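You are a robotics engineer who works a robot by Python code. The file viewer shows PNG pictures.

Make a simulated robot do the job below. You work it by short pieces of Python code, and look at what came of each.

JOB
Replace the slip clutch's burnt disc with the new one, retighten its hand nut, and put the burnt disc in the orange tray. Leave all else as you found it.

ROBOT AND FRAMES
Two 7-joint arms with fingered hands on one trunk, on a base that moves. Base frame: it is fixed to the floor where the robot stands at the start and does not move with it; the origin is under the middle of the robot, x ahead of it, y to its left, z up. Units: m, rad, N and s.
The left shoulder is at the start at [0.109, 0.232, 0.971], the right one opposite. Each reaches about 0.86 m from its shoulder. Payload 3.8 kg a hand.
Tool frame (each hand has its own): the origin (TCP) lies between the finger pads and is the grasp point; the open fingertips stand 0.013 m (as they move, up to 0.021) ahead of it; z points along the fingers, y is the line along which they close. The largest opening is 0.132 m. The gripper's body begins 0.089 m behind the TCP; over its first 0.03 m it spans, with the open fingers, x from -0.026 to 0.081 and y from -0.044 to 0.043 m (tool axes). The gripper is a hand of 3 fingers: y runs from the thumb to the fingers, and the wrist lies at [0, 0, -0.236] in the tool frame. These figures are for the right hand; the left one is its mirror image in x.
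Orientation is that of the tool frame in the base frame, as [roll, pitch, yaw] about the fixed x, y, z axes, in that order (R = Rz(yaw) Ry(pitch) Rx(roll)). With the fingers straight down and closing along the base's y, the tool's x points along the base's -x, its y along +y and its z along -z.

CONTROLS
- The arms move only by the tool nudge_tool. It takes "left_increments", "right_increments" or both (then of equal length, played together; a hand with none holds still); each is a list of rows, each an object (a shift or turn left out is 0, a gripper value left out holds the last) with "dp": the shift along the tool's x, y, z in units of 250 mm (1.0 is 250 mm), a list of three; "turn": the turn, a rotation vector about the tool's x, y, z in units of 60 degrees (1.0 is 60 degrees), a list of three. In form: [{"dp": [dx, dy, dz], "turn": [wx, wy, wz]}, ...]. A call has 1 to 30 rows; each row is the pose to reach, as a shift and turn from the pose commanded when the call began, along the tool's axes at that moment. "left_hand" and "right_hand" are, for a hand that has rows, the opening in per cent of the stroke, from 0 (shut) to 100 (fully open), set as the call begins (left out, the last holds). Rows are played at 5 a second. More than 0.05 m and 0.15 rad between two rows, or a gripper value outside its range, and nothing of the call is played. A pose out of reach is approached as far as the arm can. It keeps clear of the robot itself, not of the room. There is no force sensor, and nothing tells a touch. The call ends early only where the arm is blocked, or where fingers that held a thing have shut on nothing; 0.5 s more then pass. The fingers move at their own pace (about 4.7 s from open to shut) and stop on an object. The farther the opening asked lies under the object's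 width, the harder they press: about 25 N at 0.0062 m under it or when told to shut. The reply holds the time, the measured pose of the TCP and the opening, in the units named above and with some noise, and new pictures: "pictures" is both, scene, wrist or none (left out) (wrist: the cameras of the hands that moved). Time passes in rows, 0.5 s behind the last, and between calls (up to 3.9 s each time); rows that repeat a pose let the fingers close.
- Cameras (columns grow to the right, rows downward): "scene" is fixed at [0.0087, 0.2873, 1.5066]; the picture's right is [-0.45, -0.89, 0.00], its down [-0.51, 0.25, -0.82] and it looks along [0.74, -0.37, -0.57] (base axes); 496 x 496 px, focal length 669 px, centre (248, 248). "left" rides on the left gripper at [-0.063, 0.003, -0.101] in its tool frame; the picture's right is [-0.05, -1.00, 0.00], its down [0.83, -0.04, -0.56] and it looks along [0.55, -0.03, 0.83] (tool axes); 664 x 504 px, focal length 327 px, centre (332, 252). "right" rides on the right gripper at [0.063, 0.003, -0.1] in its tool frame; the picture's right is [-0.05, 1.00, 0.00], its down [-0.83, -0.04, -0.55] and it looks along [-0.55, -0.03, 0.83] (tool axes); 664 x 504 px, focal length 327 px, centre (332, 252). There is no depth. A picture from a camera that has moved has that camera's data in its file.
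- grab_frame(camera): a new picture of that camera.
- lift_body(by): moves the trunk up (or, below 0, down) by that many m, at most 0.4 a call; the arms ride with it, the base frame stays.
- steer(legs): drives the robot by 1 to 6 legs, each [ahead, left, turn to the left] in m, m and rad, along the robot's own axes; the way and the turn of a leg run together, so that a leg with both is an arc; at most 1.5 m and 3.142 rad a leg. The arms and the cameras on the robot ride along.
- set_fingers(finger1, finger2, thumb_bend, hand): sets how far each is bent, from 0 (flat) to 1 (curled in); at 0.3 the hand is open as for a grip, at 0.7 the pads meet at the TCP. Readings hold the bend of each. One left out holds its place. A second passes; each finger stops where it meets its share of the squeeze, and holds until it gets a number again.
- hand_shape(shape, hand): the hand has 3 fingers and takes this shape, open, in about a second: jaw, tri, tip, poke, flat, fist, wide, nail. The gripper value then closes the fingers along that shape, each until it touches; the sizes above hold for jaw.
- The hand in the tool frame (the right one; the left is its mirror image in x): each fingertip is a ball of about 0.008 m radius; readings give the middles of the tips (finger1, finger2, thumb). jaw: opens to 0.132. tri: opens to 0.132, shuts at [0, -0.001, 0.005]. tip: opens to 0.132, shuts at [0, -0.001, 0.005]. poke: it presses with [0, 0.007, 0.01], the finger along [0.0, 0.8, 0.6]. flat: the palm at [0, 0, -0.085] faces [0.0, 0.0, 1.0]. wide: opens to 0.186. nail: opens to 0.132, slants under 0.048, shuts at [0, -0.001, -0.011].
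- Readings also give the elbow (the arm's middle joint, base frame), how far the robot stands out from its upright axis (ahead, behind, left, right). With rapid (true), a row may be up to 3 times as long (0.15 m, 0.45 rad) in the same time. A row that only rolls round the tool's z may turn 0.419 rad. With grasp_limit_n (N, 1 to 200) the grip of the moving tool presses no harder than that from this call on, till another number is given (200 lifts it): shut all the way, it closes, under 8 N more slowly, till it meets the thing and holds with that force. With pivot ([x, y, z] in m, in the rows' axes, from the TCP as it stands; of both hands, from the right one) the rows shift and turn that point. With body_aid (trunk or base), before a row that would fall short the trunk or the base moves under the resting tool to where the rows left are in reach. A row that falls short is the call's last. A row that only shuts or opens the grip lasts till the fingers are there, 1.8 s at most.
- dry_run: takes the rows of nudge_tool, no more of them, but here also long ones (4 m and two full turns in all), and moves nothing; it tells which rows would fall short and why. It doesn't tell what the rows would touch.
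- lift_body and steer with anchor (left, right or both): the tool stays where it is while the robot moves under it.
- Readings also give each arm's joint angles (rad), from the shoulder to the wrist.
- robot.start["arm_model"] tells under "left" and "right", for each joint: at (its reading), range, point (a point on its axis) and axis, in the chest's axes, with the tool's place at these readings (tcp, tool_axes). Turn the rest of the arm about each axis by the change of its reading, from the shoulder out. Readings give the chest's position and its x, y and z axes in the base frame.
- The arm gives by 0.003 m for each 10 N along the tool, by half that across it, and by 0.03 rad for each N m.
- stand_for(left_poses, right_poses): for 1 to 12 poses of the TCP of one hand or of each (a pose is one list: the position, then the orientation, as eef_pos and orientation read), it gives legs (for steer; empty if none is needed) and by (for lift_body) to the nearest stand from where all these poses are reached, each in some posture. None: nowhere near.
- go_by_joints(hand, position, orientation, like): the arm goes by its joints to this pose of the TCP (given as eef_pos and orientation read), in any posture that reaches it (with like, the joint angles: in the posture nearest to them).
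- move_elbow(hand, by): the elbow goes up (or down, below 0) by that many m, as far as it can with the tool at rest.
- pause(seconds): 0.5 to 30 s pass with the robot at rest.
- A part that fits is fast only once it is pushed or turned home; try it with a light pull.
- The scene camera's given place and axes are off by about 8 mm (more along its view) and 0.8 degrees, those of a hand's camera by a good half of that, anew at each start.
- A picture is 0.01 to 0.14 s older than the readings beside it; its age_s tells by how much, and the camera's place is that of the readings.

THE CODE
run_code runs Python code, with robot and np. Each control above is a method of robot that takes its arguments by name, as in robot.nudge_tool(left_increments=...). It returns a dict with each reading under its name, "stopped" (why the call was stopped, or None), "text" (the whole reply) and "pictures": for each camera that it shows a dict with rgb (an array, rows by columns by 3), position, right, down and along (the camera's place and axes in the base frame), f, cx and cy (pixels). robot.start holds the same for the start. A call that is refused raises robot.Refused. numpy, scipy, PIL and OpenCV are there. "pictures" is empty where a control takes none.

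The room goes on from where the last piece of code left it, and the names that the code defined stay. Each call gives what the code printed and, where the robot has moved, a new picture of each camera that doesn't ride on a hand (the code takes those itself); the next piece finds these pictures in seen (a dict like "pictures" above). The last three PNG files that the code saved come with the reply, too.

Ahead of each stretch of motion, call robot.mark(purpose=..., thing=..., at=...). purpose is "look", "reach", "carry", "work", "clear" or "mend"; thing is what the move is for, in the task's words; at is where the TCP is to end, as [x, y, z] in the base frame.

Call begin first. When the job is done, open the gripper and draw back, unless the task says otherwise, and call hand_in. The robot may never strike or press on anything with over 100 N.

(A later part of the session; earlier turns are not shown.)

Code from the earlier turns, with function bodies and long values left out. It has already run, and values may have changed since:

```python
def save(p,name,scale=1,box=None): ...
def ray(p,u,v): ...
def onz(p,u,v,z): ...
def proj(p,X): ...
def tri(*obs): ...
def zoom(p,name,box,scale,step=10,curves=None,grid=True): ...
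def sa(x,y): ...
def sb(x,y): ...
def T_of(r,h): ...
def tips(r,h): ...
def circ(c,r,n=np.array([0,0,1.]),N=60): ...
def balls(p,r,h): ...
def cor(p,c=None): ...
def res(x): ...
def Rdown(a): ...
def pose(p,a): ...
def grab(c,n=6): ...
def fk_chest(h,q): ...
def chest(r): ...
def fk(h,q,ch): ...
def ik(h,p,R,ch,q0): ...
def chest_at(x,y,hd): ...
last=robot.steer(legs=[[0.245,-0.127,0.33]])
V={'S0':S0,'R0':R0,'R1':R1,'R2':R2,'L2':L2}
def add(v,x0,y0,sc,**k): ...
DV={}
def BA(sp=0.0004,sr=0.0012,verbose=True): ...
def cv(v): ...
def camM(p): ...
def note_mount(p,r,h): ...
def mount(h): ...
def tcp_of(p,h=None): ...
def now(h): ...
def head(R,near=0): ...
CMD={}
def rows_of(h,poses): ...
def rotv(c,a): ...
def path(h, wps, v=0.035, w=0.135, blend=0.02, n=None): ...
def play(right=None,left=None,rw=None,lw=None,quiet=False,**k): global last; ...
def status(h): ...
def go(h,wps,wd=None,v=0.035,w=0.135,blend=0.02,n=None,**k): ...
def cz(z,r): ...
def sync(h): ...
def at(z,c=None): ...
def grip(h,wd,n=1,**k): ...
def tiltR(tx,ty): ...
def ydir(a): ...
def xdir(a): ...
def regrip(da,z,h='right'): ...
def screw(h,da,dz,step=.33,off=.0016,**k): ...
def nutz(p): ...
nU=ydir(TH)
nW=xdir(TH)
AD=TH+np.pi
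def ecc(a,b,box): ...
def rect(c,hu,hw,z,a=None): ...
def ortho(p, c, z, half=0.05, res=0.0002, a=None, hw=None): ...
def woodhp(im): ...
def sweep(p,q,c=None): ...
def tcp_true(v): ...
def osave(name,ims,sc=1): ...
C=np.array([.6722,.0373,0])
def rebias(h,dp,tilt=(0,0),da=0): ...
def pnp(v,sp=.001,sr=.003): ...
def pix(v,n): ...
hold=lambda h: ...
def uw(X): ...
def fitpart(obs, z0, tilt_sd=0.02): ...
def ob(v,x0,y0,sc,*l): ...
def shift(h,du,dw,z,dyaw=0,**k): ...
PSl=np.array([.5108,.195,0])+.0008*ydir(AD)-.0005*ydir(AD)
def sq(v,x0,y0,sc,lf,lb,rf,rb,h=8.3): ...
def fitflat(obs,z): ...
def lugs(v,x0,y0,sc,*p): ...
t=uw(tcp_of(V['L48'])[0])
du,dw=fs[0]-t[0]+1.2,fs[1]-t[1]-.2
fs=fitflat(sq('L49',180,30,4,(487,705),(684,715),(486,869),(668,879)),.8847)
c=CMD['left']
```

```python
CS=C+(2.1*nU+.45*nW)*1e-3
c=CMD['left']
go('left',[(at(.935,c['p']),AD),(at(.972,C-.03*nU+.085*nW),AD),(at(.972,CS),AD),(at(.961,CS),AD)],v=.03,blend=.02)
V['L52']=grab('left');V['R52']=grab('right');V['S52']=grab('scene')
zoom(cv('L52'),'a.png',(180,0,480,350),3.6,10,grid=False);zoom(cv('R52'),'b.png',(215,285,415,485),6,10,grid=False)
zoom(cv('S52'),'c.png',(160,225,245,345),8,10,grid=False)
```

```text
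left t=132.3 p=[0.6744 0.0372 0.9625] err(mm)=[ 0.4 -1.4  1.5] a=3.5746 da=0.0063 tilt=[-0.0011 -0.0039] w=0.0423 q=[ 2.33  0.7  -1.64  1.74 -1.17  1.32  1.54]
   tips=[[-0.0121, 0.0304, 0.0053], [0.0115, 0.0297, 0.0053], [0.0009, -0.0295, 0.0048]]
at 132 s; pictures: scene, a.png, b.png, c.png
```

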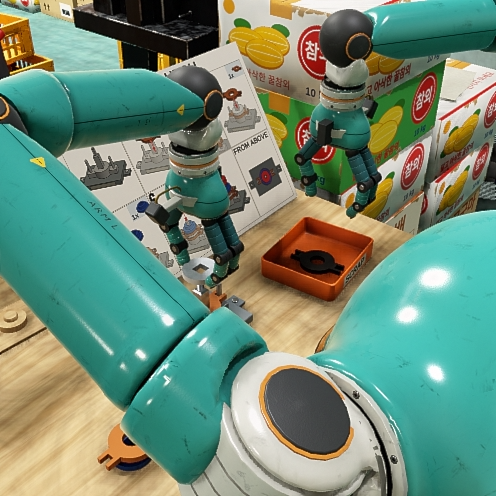

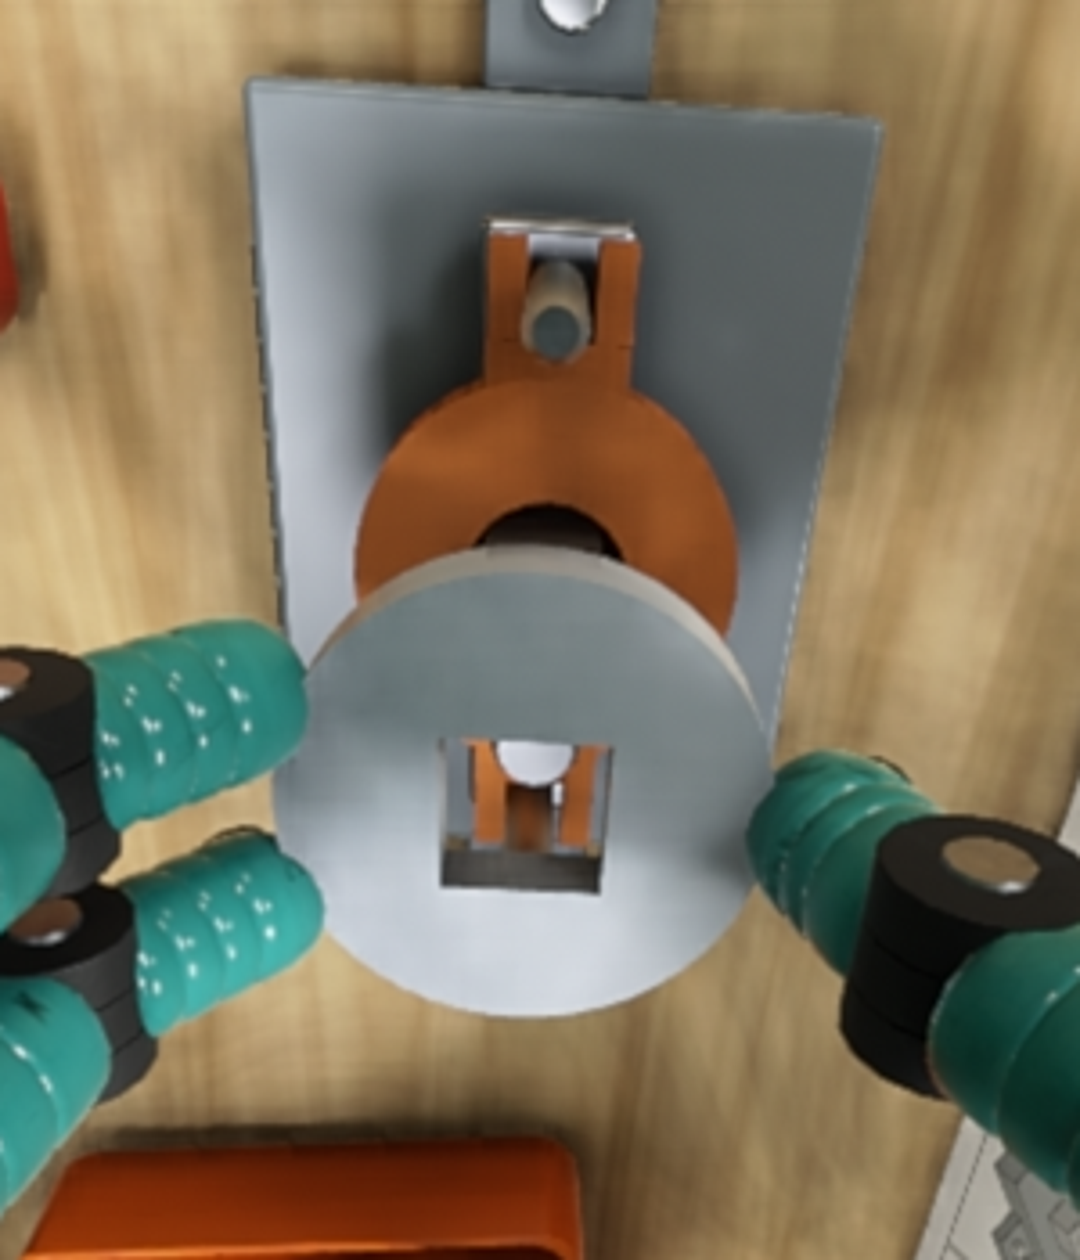

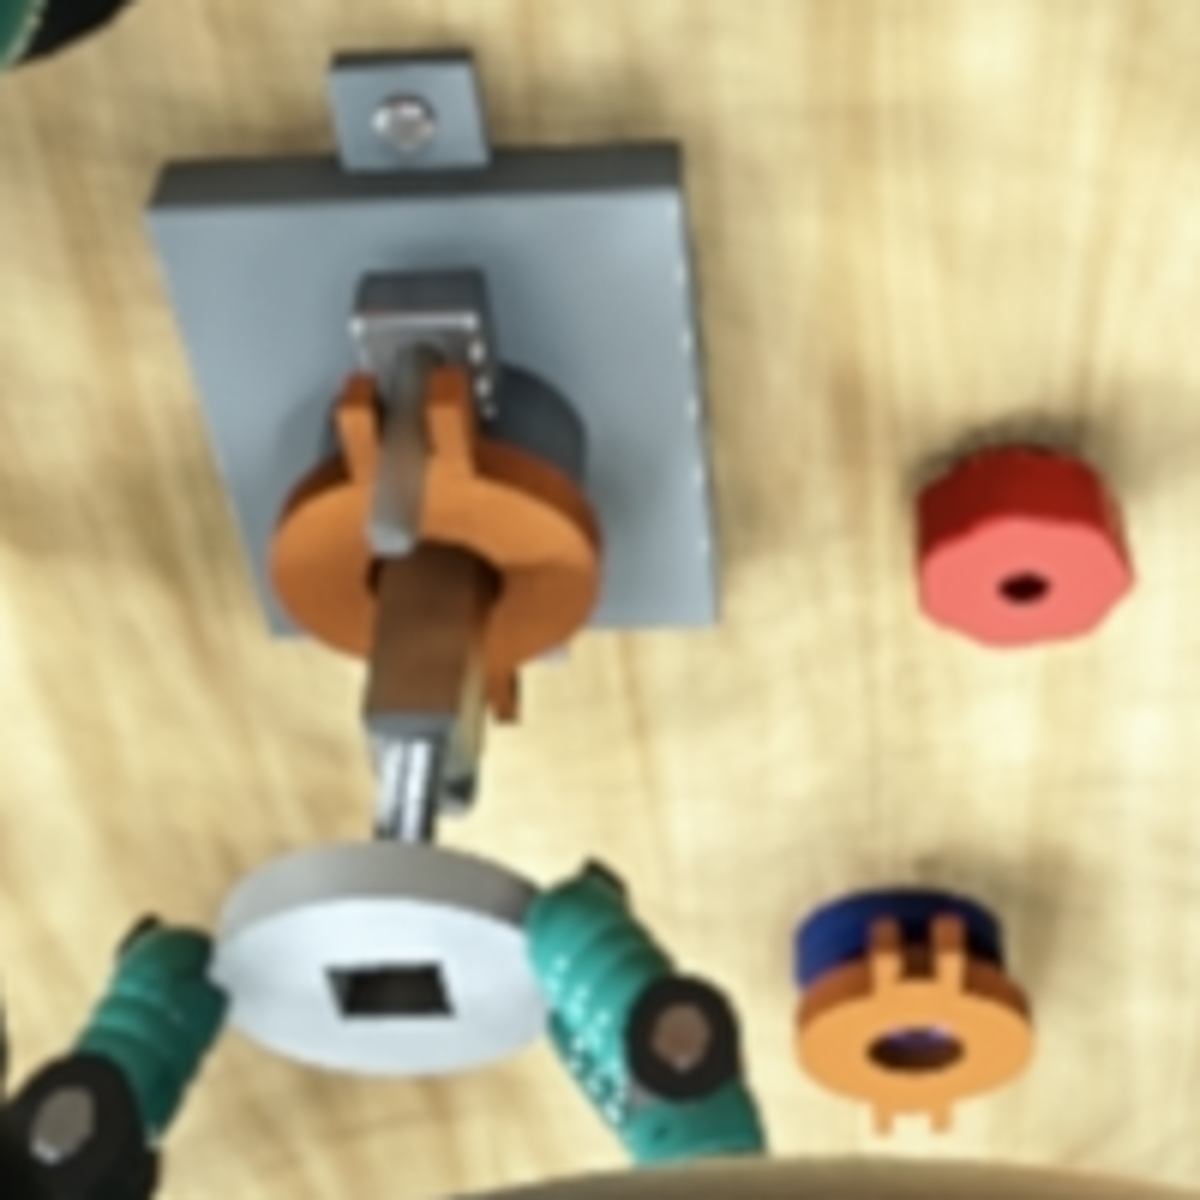

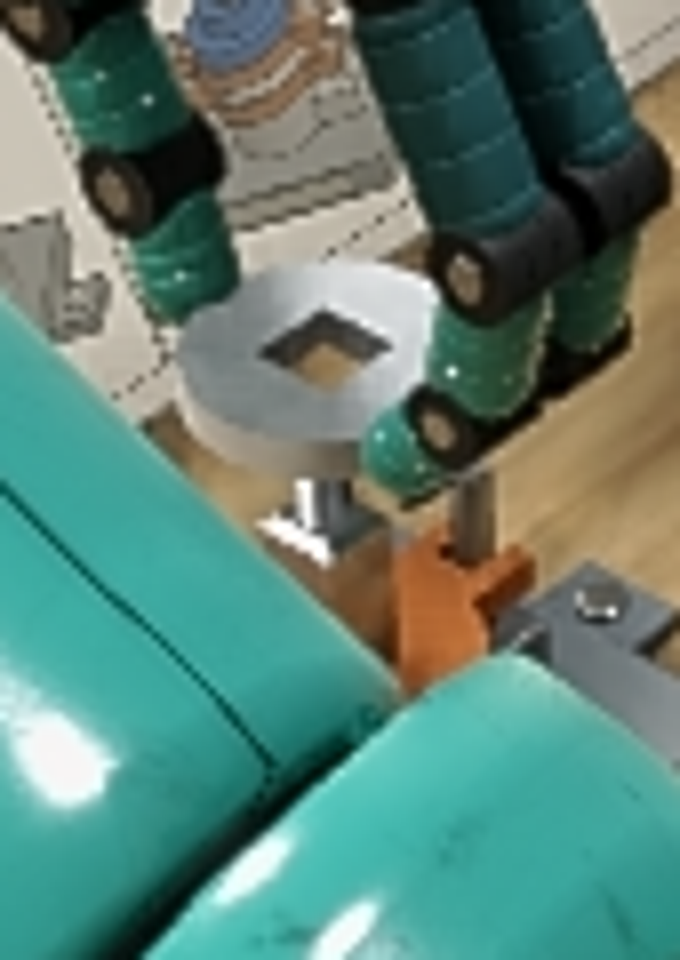

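```python
add('L52',180,0,3.6,FL=(244,85),BL=(885,127),pinL=(554,334),stud=(534,751));pnp('L52')
def same(v,ref):
    for k in['position','right','down','along']: V[v][k]=V[ref][k]
    DV[v]=DV[ref]
same('R52','R43')
oS=sq('L52',180,0,3.6,(440,737),(615,747),(440,885),(601,895),h=8.37)
x=fitpart(oS+sq('R52',215,285,6,(457,1016),(341,1022),(441,961),(323,968),h=8.37)+ob('S52',160,225,8,((0,0,0),(324,350))),.959)
fitflat(oS,x[2])
assert abs(x[0])<.0022 and abs(x[1])<.0022
shift('left',-x[0]*1e3*.8,(-.15-x[1]*1e3)*.8,CMD['left']['p'][2]-(x[2]-.9355),-np.degrees(x[3]),v=.009)
V['L53']=grab('left');V['R53']=grab('right');V['S53']=grab('scene');same('R53','R43')
zoom(cv('L53'),'a.png',(180,0,480,350),3.6,10,grid=False);zoom(cv('R53'),'b.png',(215,285,415,485),6,10,grid=False)
```

```text
L52 tcp [0.6729 0.037  0.9619] tilt [-0.0043 -0.0014] da 0.0042 res [ 0.6 -0.3 -0.8 -0.3  0.4 -0.1 -0.3  0.6]
part u=-0.72 w=-0.75 z=0.9590 yaw=0.08 tilt=[-1.12 -1.02] res [-0.1 -0.1 -0.3 -0.  -0.2  0.  -0.1 -0.1 -0.3  0.3 -0.4  0.1 -0.3 -0.  -0.7 -0.4  0.1 -0.1]
flat u=-0.65 w=-0.77 yaw=-0.21 scale=1.0055 res=0.12
left t=133.5 p=[0.6751 0.0387 0.9365] err(mm)=[ 0.8 -0.6 -1. ] a=3.5737 da=0.0068 tilt=[-0.0023 -0.0016] w=0.0423 q=[ 2.29  0.69 -1.66  1.76 -1.21  1.28  1.55]
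   tips=[[-0.0121, 0.0304, 0.0053], [0.0115, 0.0297, 0.0053], [0.0009, -0.0295, 0.0048]]
at 134 s; pictures: scene, a.png, b.png
```

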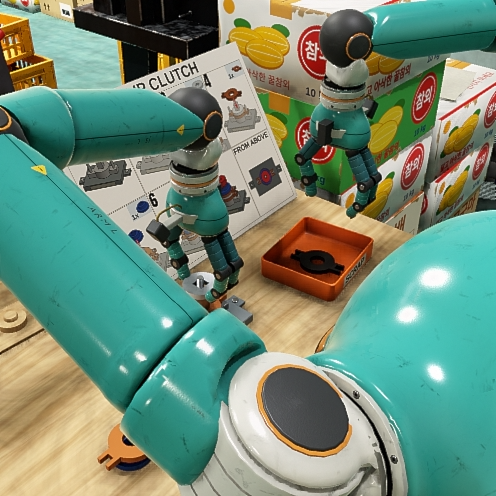

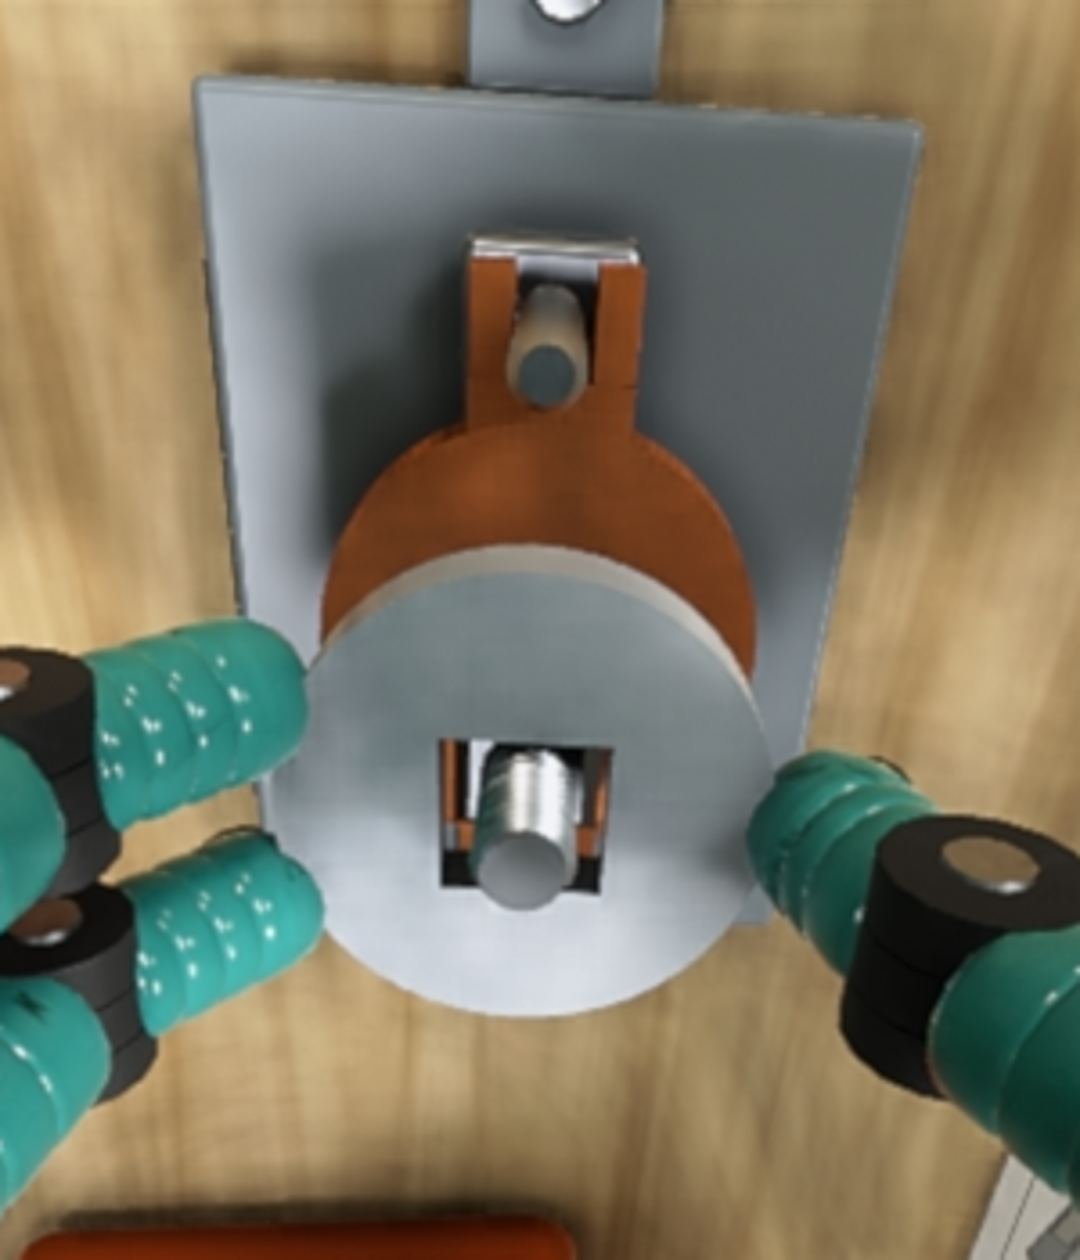

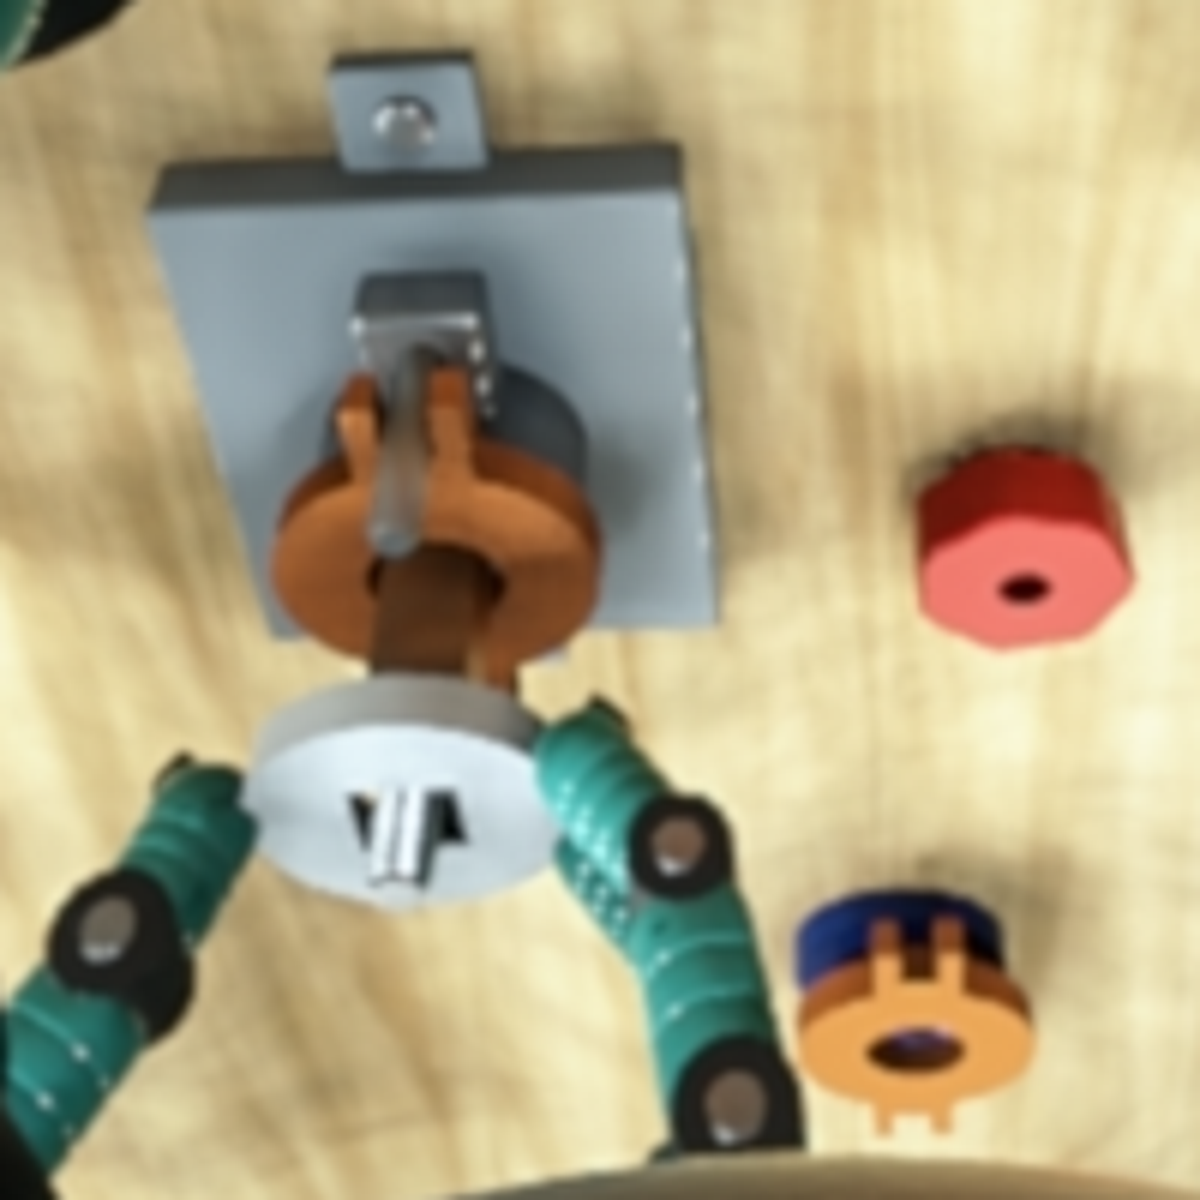

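```python
add('L53',180,0,3.6,FL=(193,85),BL=(925,133),pinL=(547,376),stud=(524,870));pnp('L53')
x=fitpart([('L53',q,uv) for v,q,uv in oS]+ob('R53',215,285,6,((-8.37,8.37,0),(469,843)),((-8.37,-8.37,0),(456,788)),((8.37,-8.37,0),(345,794))),.935)
print(CMD['left']['p'])
du,dw=-x[0]*1e3*.7,(-.15-x[1]*1e3)*.7
assert abs(du)<1 and abs(dw)<1
c=CMD['left'];pc=c['p']+(du*nU+dw*nW)*1e-3;z0=c['p'][2];ZS=z0-x[2]
play(left=[(at(z0-d,pc),c['a']) for d in(.001,.0025,.004,.0055,.007,.008)])
V['L54']=grab('left');V['R54']=grab('right');same('R54','R43');print(last['left_eef_pos'])
zoom(cv('L54'),'a.png',(180,0,480,350),3.6,10,grid=False);zoom(cv('R54'),'b.png',(215,285,415,485),5,10,grid=False,curves=[cz(x[2]-.008,.025)])
```

```text
L53 tcp [0.6732 0.0375 0.9376] tilt [-0.0043  0.0013] da 0.0033 res [ 1.  -0.3 -1.2 -0.5  0.5 -0.4 -0.5  1. ]
part u=-0.20 w=-0.59 z=0.9343 yaw=0.01 tilt=[-1.2  -1.05] res [ 0.2 -0.1 -0.2  0.  -0.   0.1 -0.  -0.1  0.1  0.4 -0.1 -0.1 -0.3 -0.3]
[0.6743 0.0393 0.9375]
left t=135.1 p=[0.6745 0.0392 0.9296] err(mm)=[ 0.3 -0.4  0.1] a=3.5743 da=0.0074 tilt=[ 0.0002 -0.003 ] w=0.0423 q=[ 2.28  0.68 -1.67  1.76 -1.22  1.26  1.56]
   tips=[[-0.0121, 0.0304, 0.0053], [0.0115, 0.0297, 0.0053], [0.0009, -0.0295, 0.0048]]
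[0.6751, 0.0376, 0.9303]
at 135 s; pictures: scene, a.png, b.png
```

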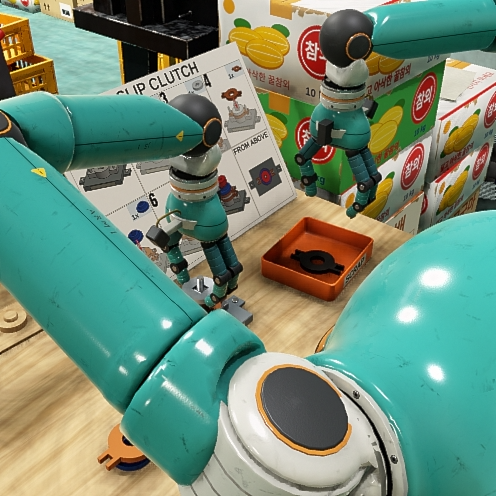

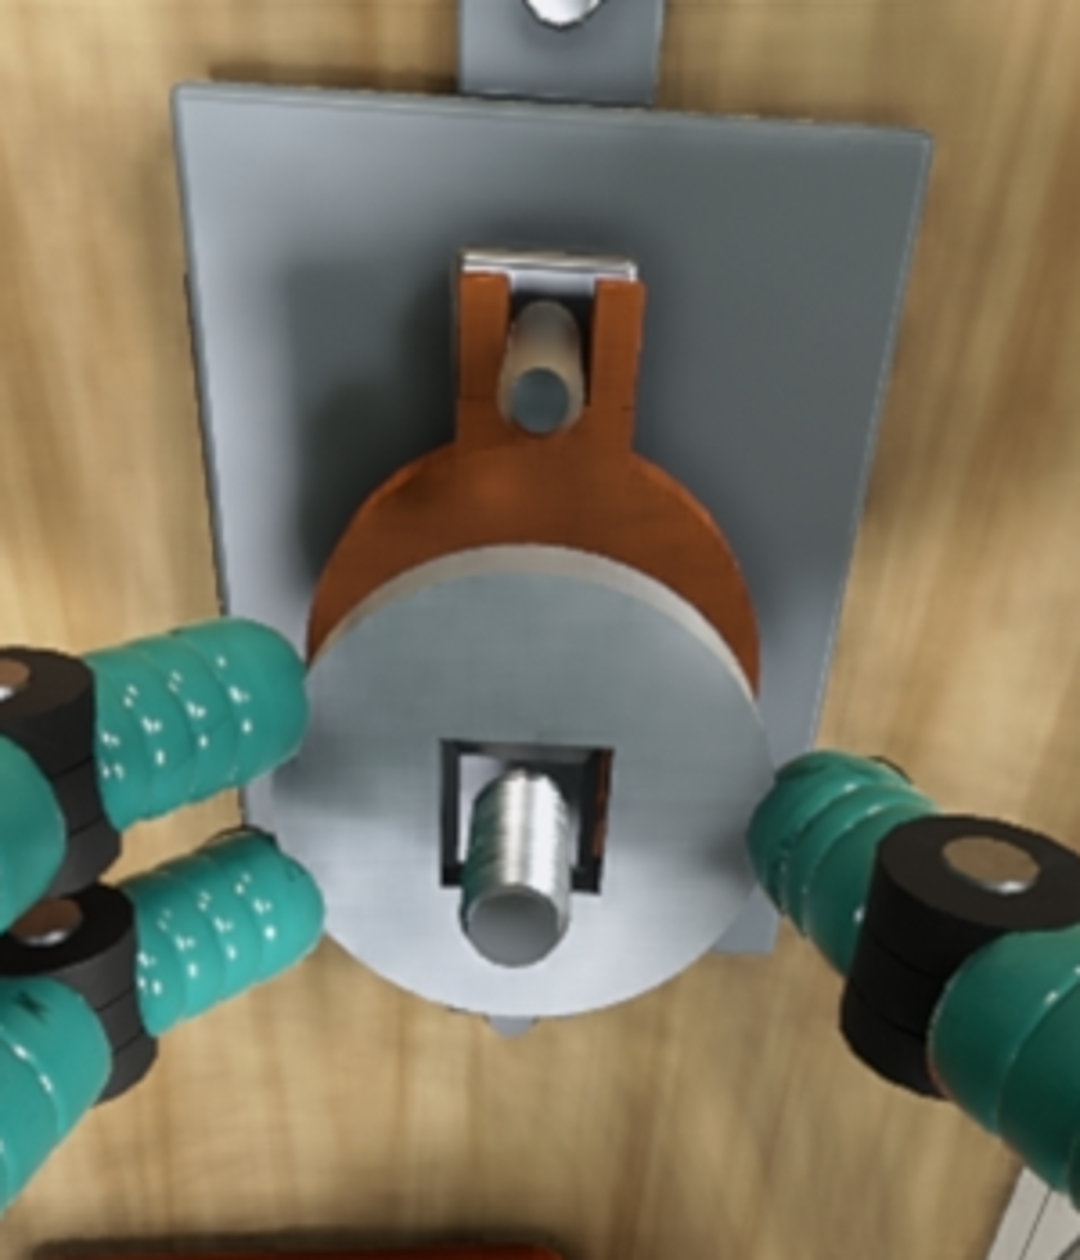

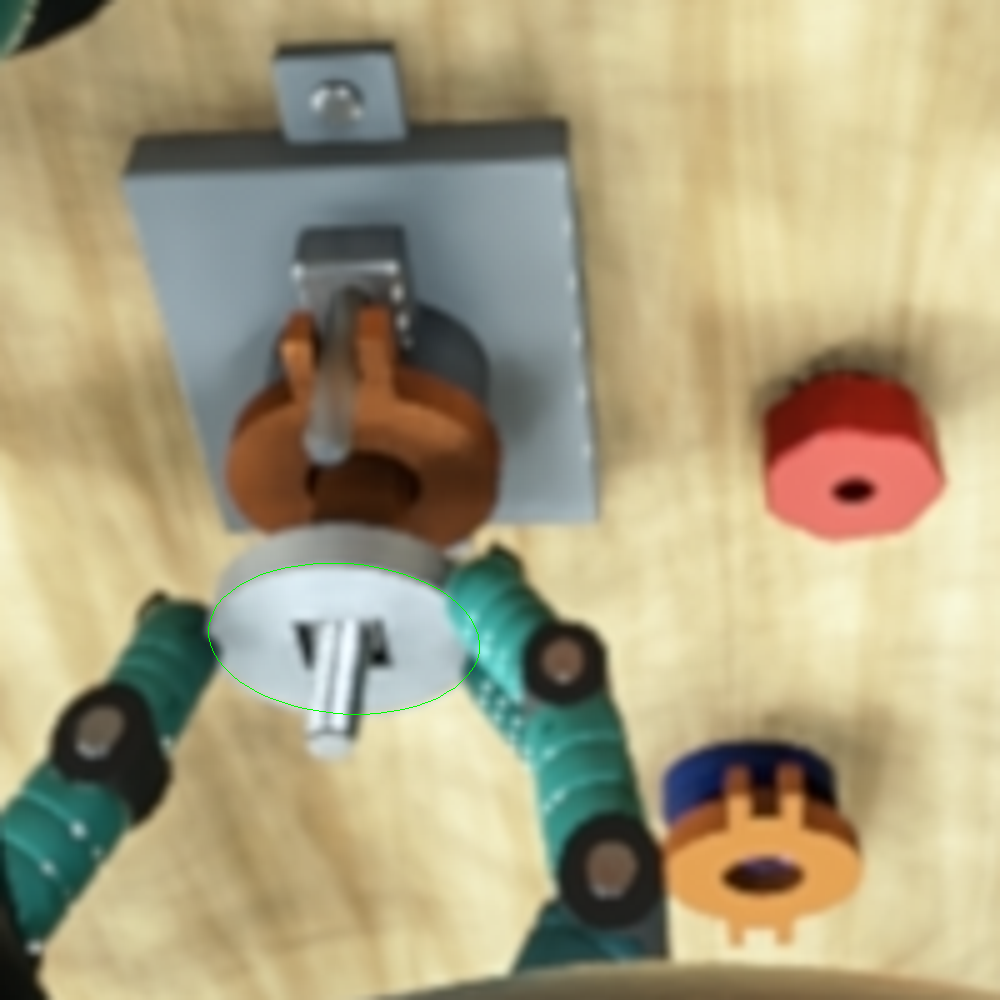

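```python
shift('left',-.1,0,.9008+ZS-.0005,v=.006)
print(last['left_eef_pos']);GOODS=CMD['left']['p'].copy()
assert last['left_eef_pos'][2]<.9065
robot.mark(purpose='clear',thing='steel plate',at=list(at(.97)))
grip('left',.064)
V['L55']=grab('left');V['R55']=grab('right');same('R55','R43')
zoom(cv('L55'),'a.png',(180,0,480,380),2.5,10,grid=False);zoom(cv('R55'),'b.png',(225,310,355,450),7,10,grid=False,curves=[cz(.9008,.025)])
```

```text
left t=136.6 p=[0.6742 0.0388 0.9047] err(mm)=[-0.  -0.7  1.2] a=3.5741 da=0.0072 tilt=[-0.0004 -0.0049] w=0.0421 q=[ 2.24  0.66 -1.69  1.76 -1.27  1.23  1.58]
   tips=[[-0.0116, 0.0286, 0.0043], [0.0118, 0.0297, 0.0059], [0.0009, -0.0295, 0.0048]]
[0.6743, 0.0382, 0.9035]
left t=137.8 p=[0.6743 0.039  0.9047] err(mm)=[ 0.1 -0.5  1.2] a=3.5739 da=0.0070 tilt=[-0.0004 -0.0044] w=0.0631 q=[ 2.24  0.66 -1.69  1.76 -1.27  1.23  1.58]
   tips=[[-0.0125, 0.0405, 0.0043], [0.0119, 0.0396, 0.0045], [-0.0002, -0.041, 0.0041]]
at 138 s; pictures: scene, a.png, b.png
```

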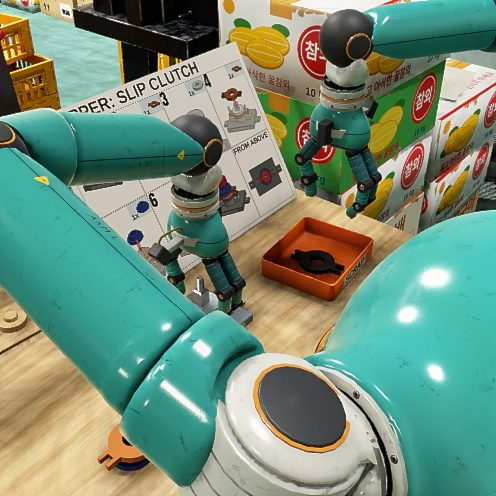

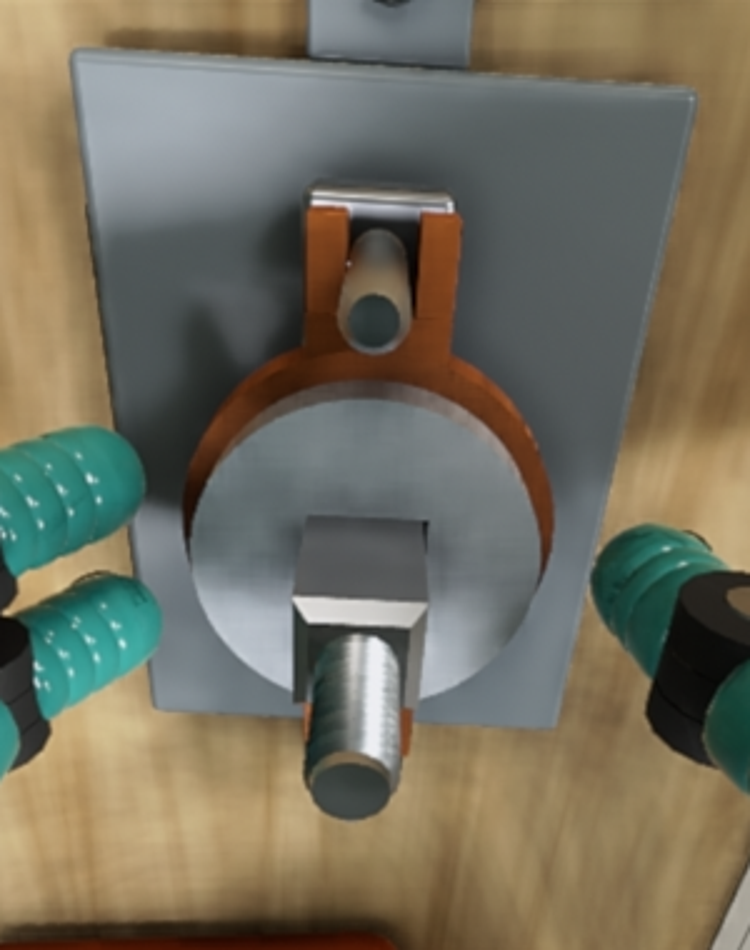

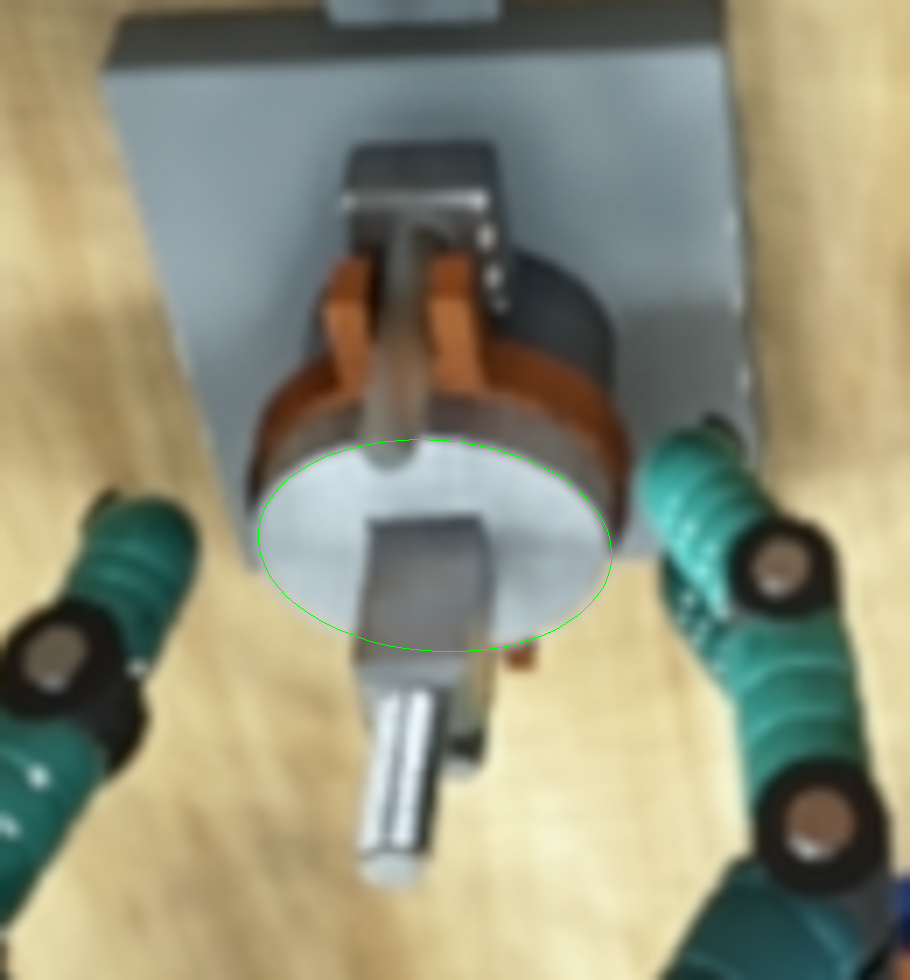

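```python
PO=np.array([.5115,.1973,0])+(.1*nU-1.9*nW)*1e-3;AO=AD-np.radians(1.0)
robot.mark(purpose='reach',thing='upper friction disc',at=list(at(.8787,PO)))
go('left',[(at(.972,CMD['left']['p']),AD),(at(.972,C-.03*nU+.085*nW),AD),(at(.925,PO),AO),(at(.895,PO),AO)],blend=.025,wd=.068,quiet=True)
go('left',[(at(.8787,PO),AO)],v=.011)
V['L56']=grab('left');print(last['left_eef_pos'])
zoom(cv('L56'),'a.png',(180,30,480,330),4,10,grid=False)
```

```text
left t=141.3 p=[0.5111 0.1938 0.8788] err(mm)=[-1.2 -1.8  0.1] a=3.5544 da=0.0035 tilt=[-0.0003 -0.0028] w=0.0671 q=[ 2.15  1.34 -1.8   2.47 -1.52  1.18  1.6 ]
   tips=[[-0.0122, 0.0416, 0.0047], [0.0125, 0.0419, 0.0052], [-0.0001, -0.0432, 0.0051]]
[0.5117, 0.1939, 0.8787]
at 141 s; pictures: scene, a.png
```

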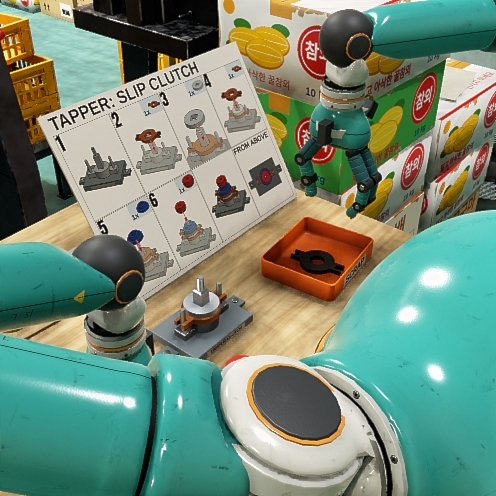

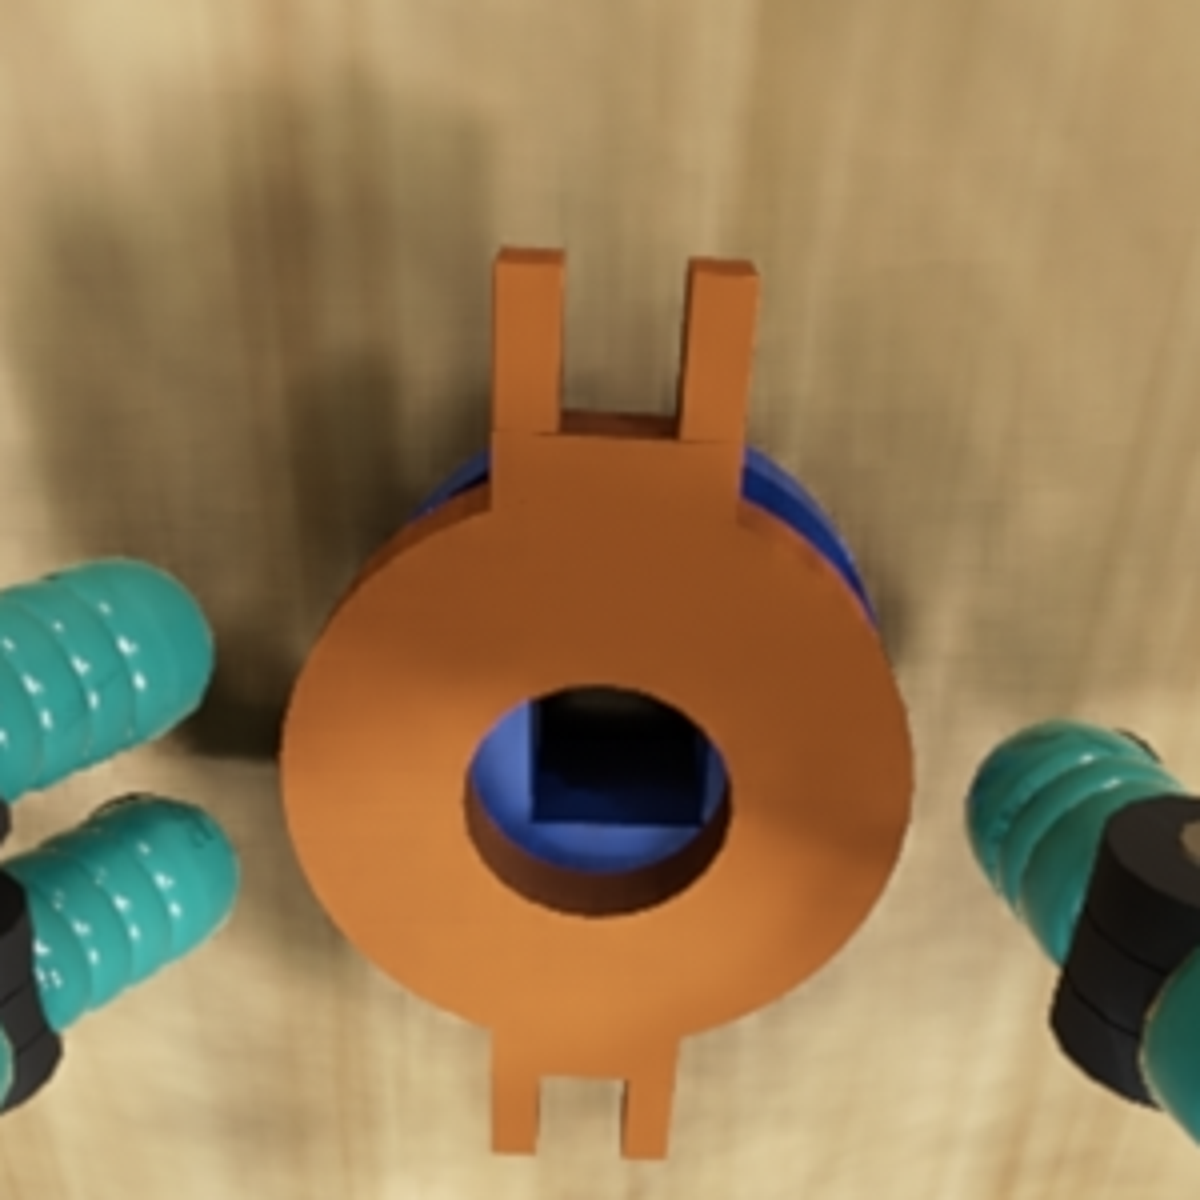

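```python
grip('left',0.0,grasp_limit_n=12)
assert .044<last['left_width']<.055
robot.mark(purpose='carry',thing='upper friction disc onto the clutch',at=list(at(.91)))
c=CMD['left'];CS=GOODS-.0003*nW
go('left',[(at(.93,c['p']),AO),(at(.972,C-.03*nU+.085*nW),AD-.004),(at(.972,CS),AD-.004),(at(.959,CS),AD-.004)],v=.03,blend=.02)
V['L57']=grab('left');V['R57']=grab('right');V['S57']=grab('scene');same('R57','R43')
zoom(cv('L57'),'a.png',(180,0,480,350),3.6,10,grid=False);zoom(cv('R57'),'b.png',(215,285,415,485),6,10,grid=False)
```

```text
left t=142.8 p=[0.5112 0.1937 0.8789] err(mm)=[-1.2 -1.9  0.2] a=3.5546 da=0.0037 tilt=[ 0.0004 -0.0033] w=0.0477 q=[ 2.15  1.34 -1.8   2.47 -1.52  1.18  1.6 ]
   tips=[[-0.0124, 0.0325, 0.0042], [0.0123, 0.0331, 0.0053], [0.0003, -0.0334, 0.0035]]
left t=145.7 p=[0.6744 0.0385 0.9589] err(mm)=[ 0.1 -0.7 -0.1] a=3.5660 da=0.0017 tilt=[ 0.0019 -0.0036] w=0.0477 q=[ 2.33  0.7  -1.65  1.75 -1.17  1.3   1.53]
   tips=[[-0.0124, 0.0325, 0.0042], [0.0123, 0.0331, 0.0053], [0.0003, -0.0334, 0.0035]]
at 146 s; pictures: scene, a.png, b.png
```

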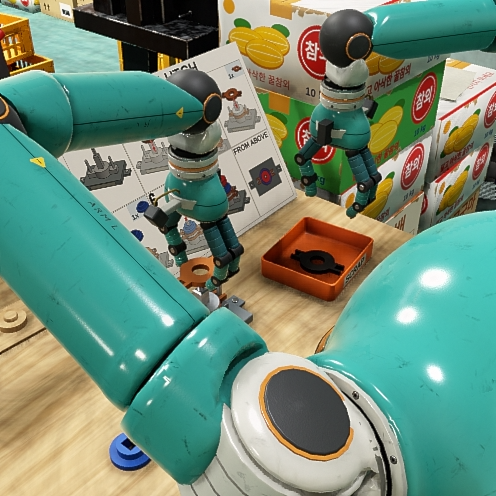

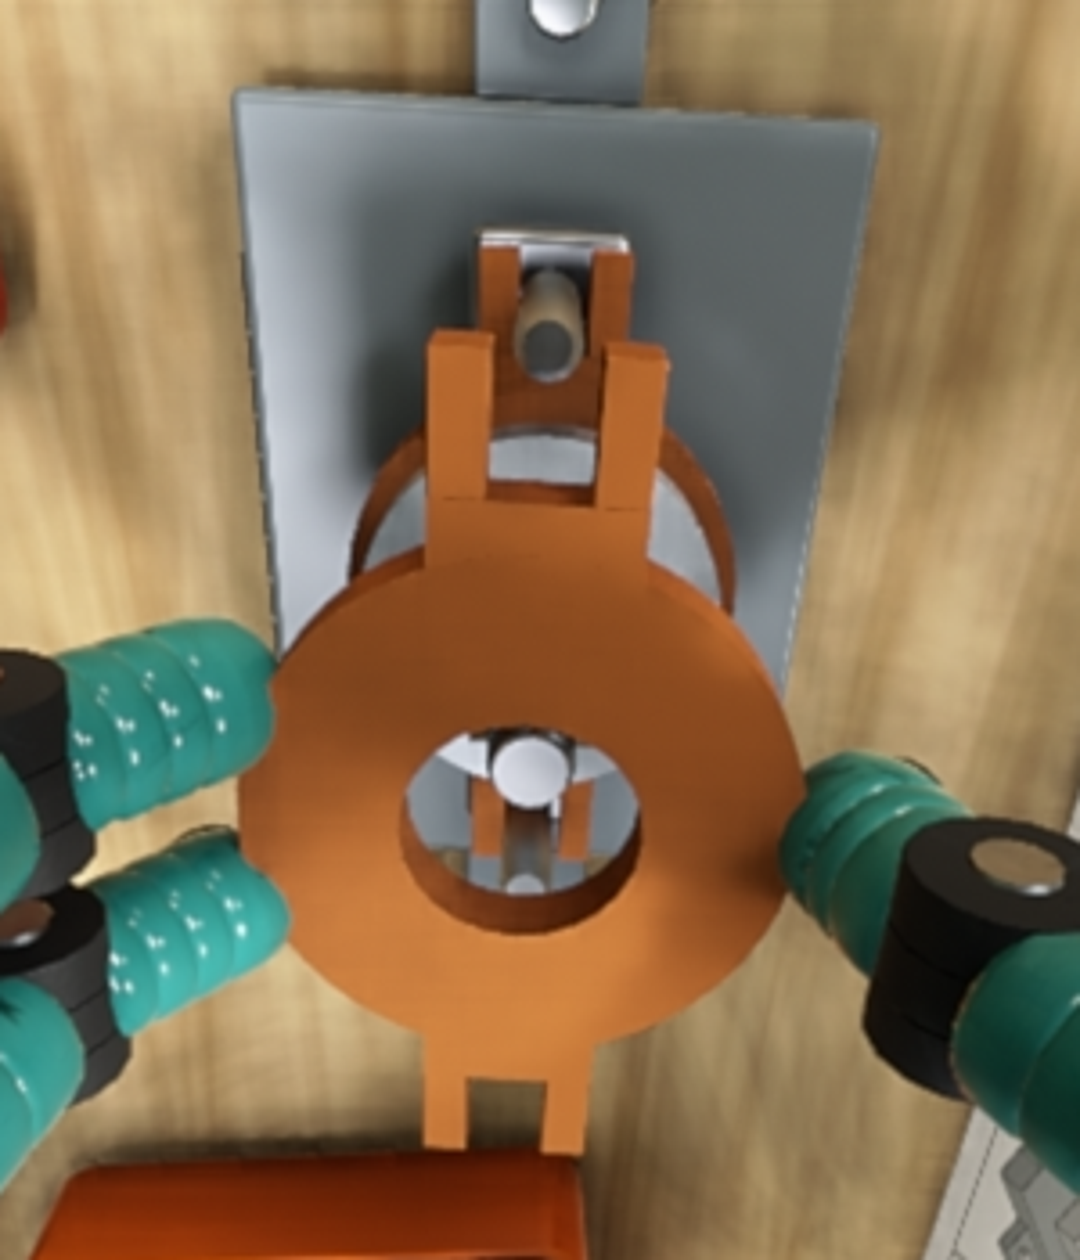

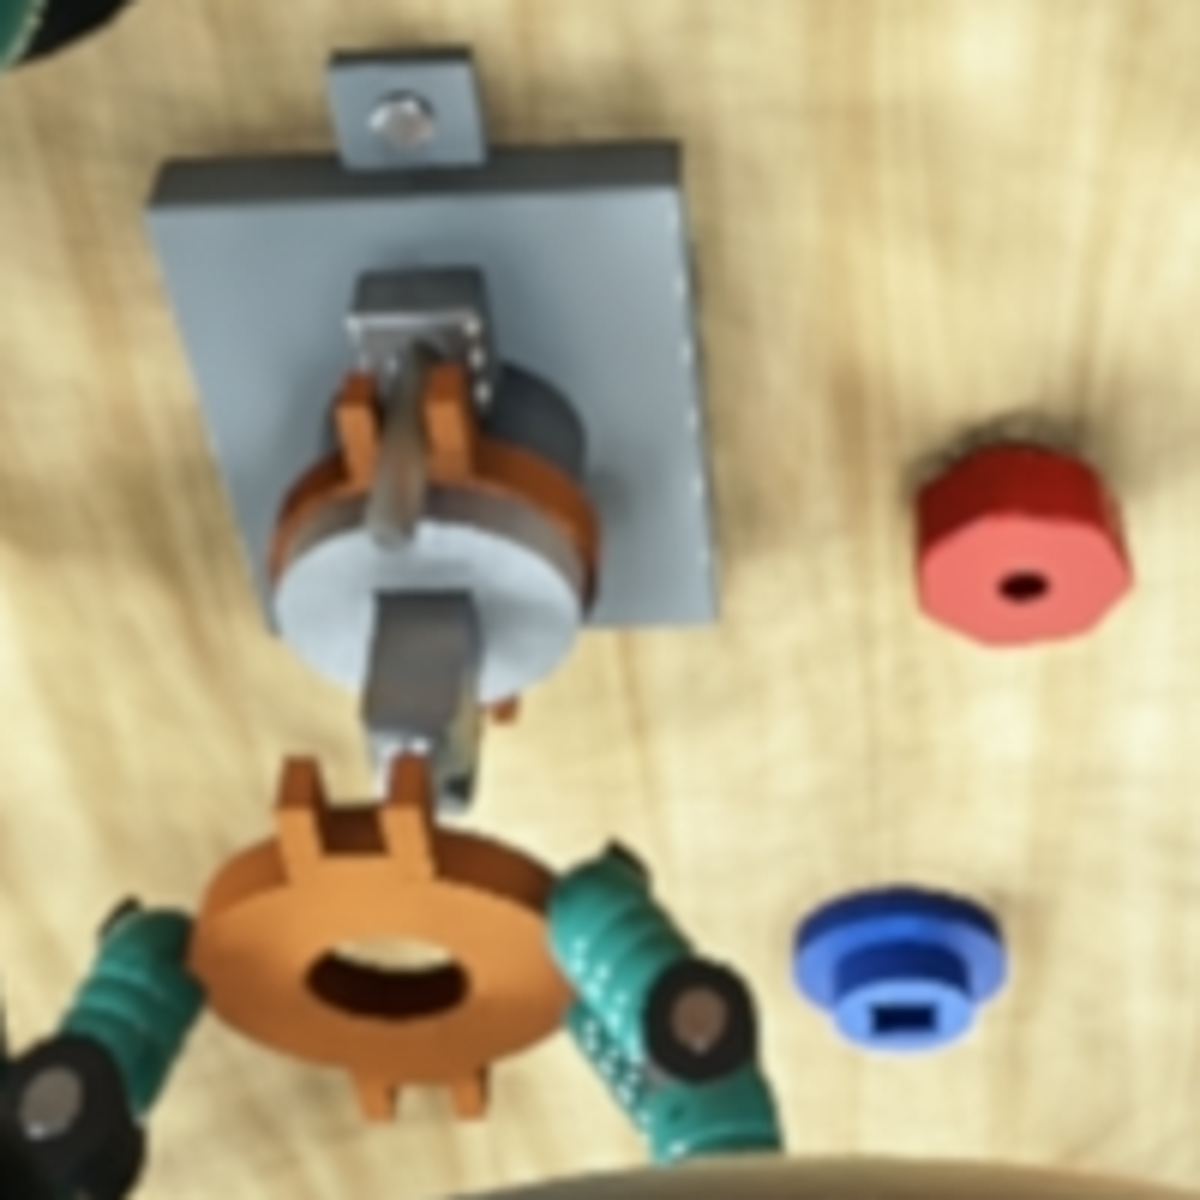

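```python
add('L57',180,0,3.6,FL=(231,97),BL=(880,133),pinL=(548,350),stud=(530,772));pnp('L57')
add('R57',215,285,6,FR=(679,186),BR=(147,210),FL=(719,625),boltR=(402,120),pinR=(388,538));pnp('R57')
oO=lugs('L57',180,0,3.6,(486,499),(596,506),(469,1077),(546,1082),(429,345),(670,363),(423,1145),(585,1155))
x=fitpart(oO+ob('R57',215,285,6,((0,0,0),(388,981)))+lugs('R57',215,285,6,None,None,(397,855),(323,856),(481,1120),(363,1120),(423,804),(277,806)),.957)
assert abs(x[0])<.0025 and abs(x[1])<.0025
shift('left',-x[0]*1e3*.8,(-.25-x[1]*1e3)*.8,CMD['left']['p'][2]-(x[2]-.9355),-np.degrees(x[3]),v=.009)
V['L58']=grab('left');V['R58']=grab('right');same('R58','R57')
zoom(cv('L58'),'a.png',(180,0,480,350),3.6,10,grid=False);zoom(cv('R58'),'b.png',(215,285,415,485),6,10,grid=False)
```

```text
L57 tcp [0.6727 0.0381 0.9593] tilt [-0.0001 -0.001 ] da -0.0044 res [ 0.8 -0.2 -0.8 -0.2  0.1 -0.4 -0.2  0.8]
R57 tcp [ 0.7109 -0.1948  0.9873] tilt [ 0.0035 -0.0062] da -0.0035 res [ 0.1  0.7 -0.7  0.1 -0.1 -0.4  0.2 -0.   0.4 -0.3]
part u=-0.62 w=-0.55 z=0.9577 yaw=-1.10 tilt=[ 0.29 -0.3 ] res [ 0.9 -0.9 -0.8 -0.8 -0.1  0.4 -0.5  0.2  0.5  0.8 -0.4  0.6  0.4 -0.2 -1.4 -0.6 -0.  -0.4 -1.3 -0.3  0.1 -0.3  0.6  0.3  0.1  0.7 -1.   0.3 -0.7
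  0.5]
left t=146.9 p=[0.6751 0.0383 0.9367] err(mm)=[ 0.5 -1.4 -0.1] a=3.5828 da=-0.0007 tilt=[ 0.0025 -0.0057] w=0.0477 q=[ 2.3   0.69 -1.67  1.76 -1.2   1.26  1.56]
   tips=[[-0.0124, 0.0325, 0.0042], [0.0123, 0.0331, 0.0053], [0.0003, -0.0334, 0.0035]]
at 147 s; pictures: scene, a.png, b.png
```

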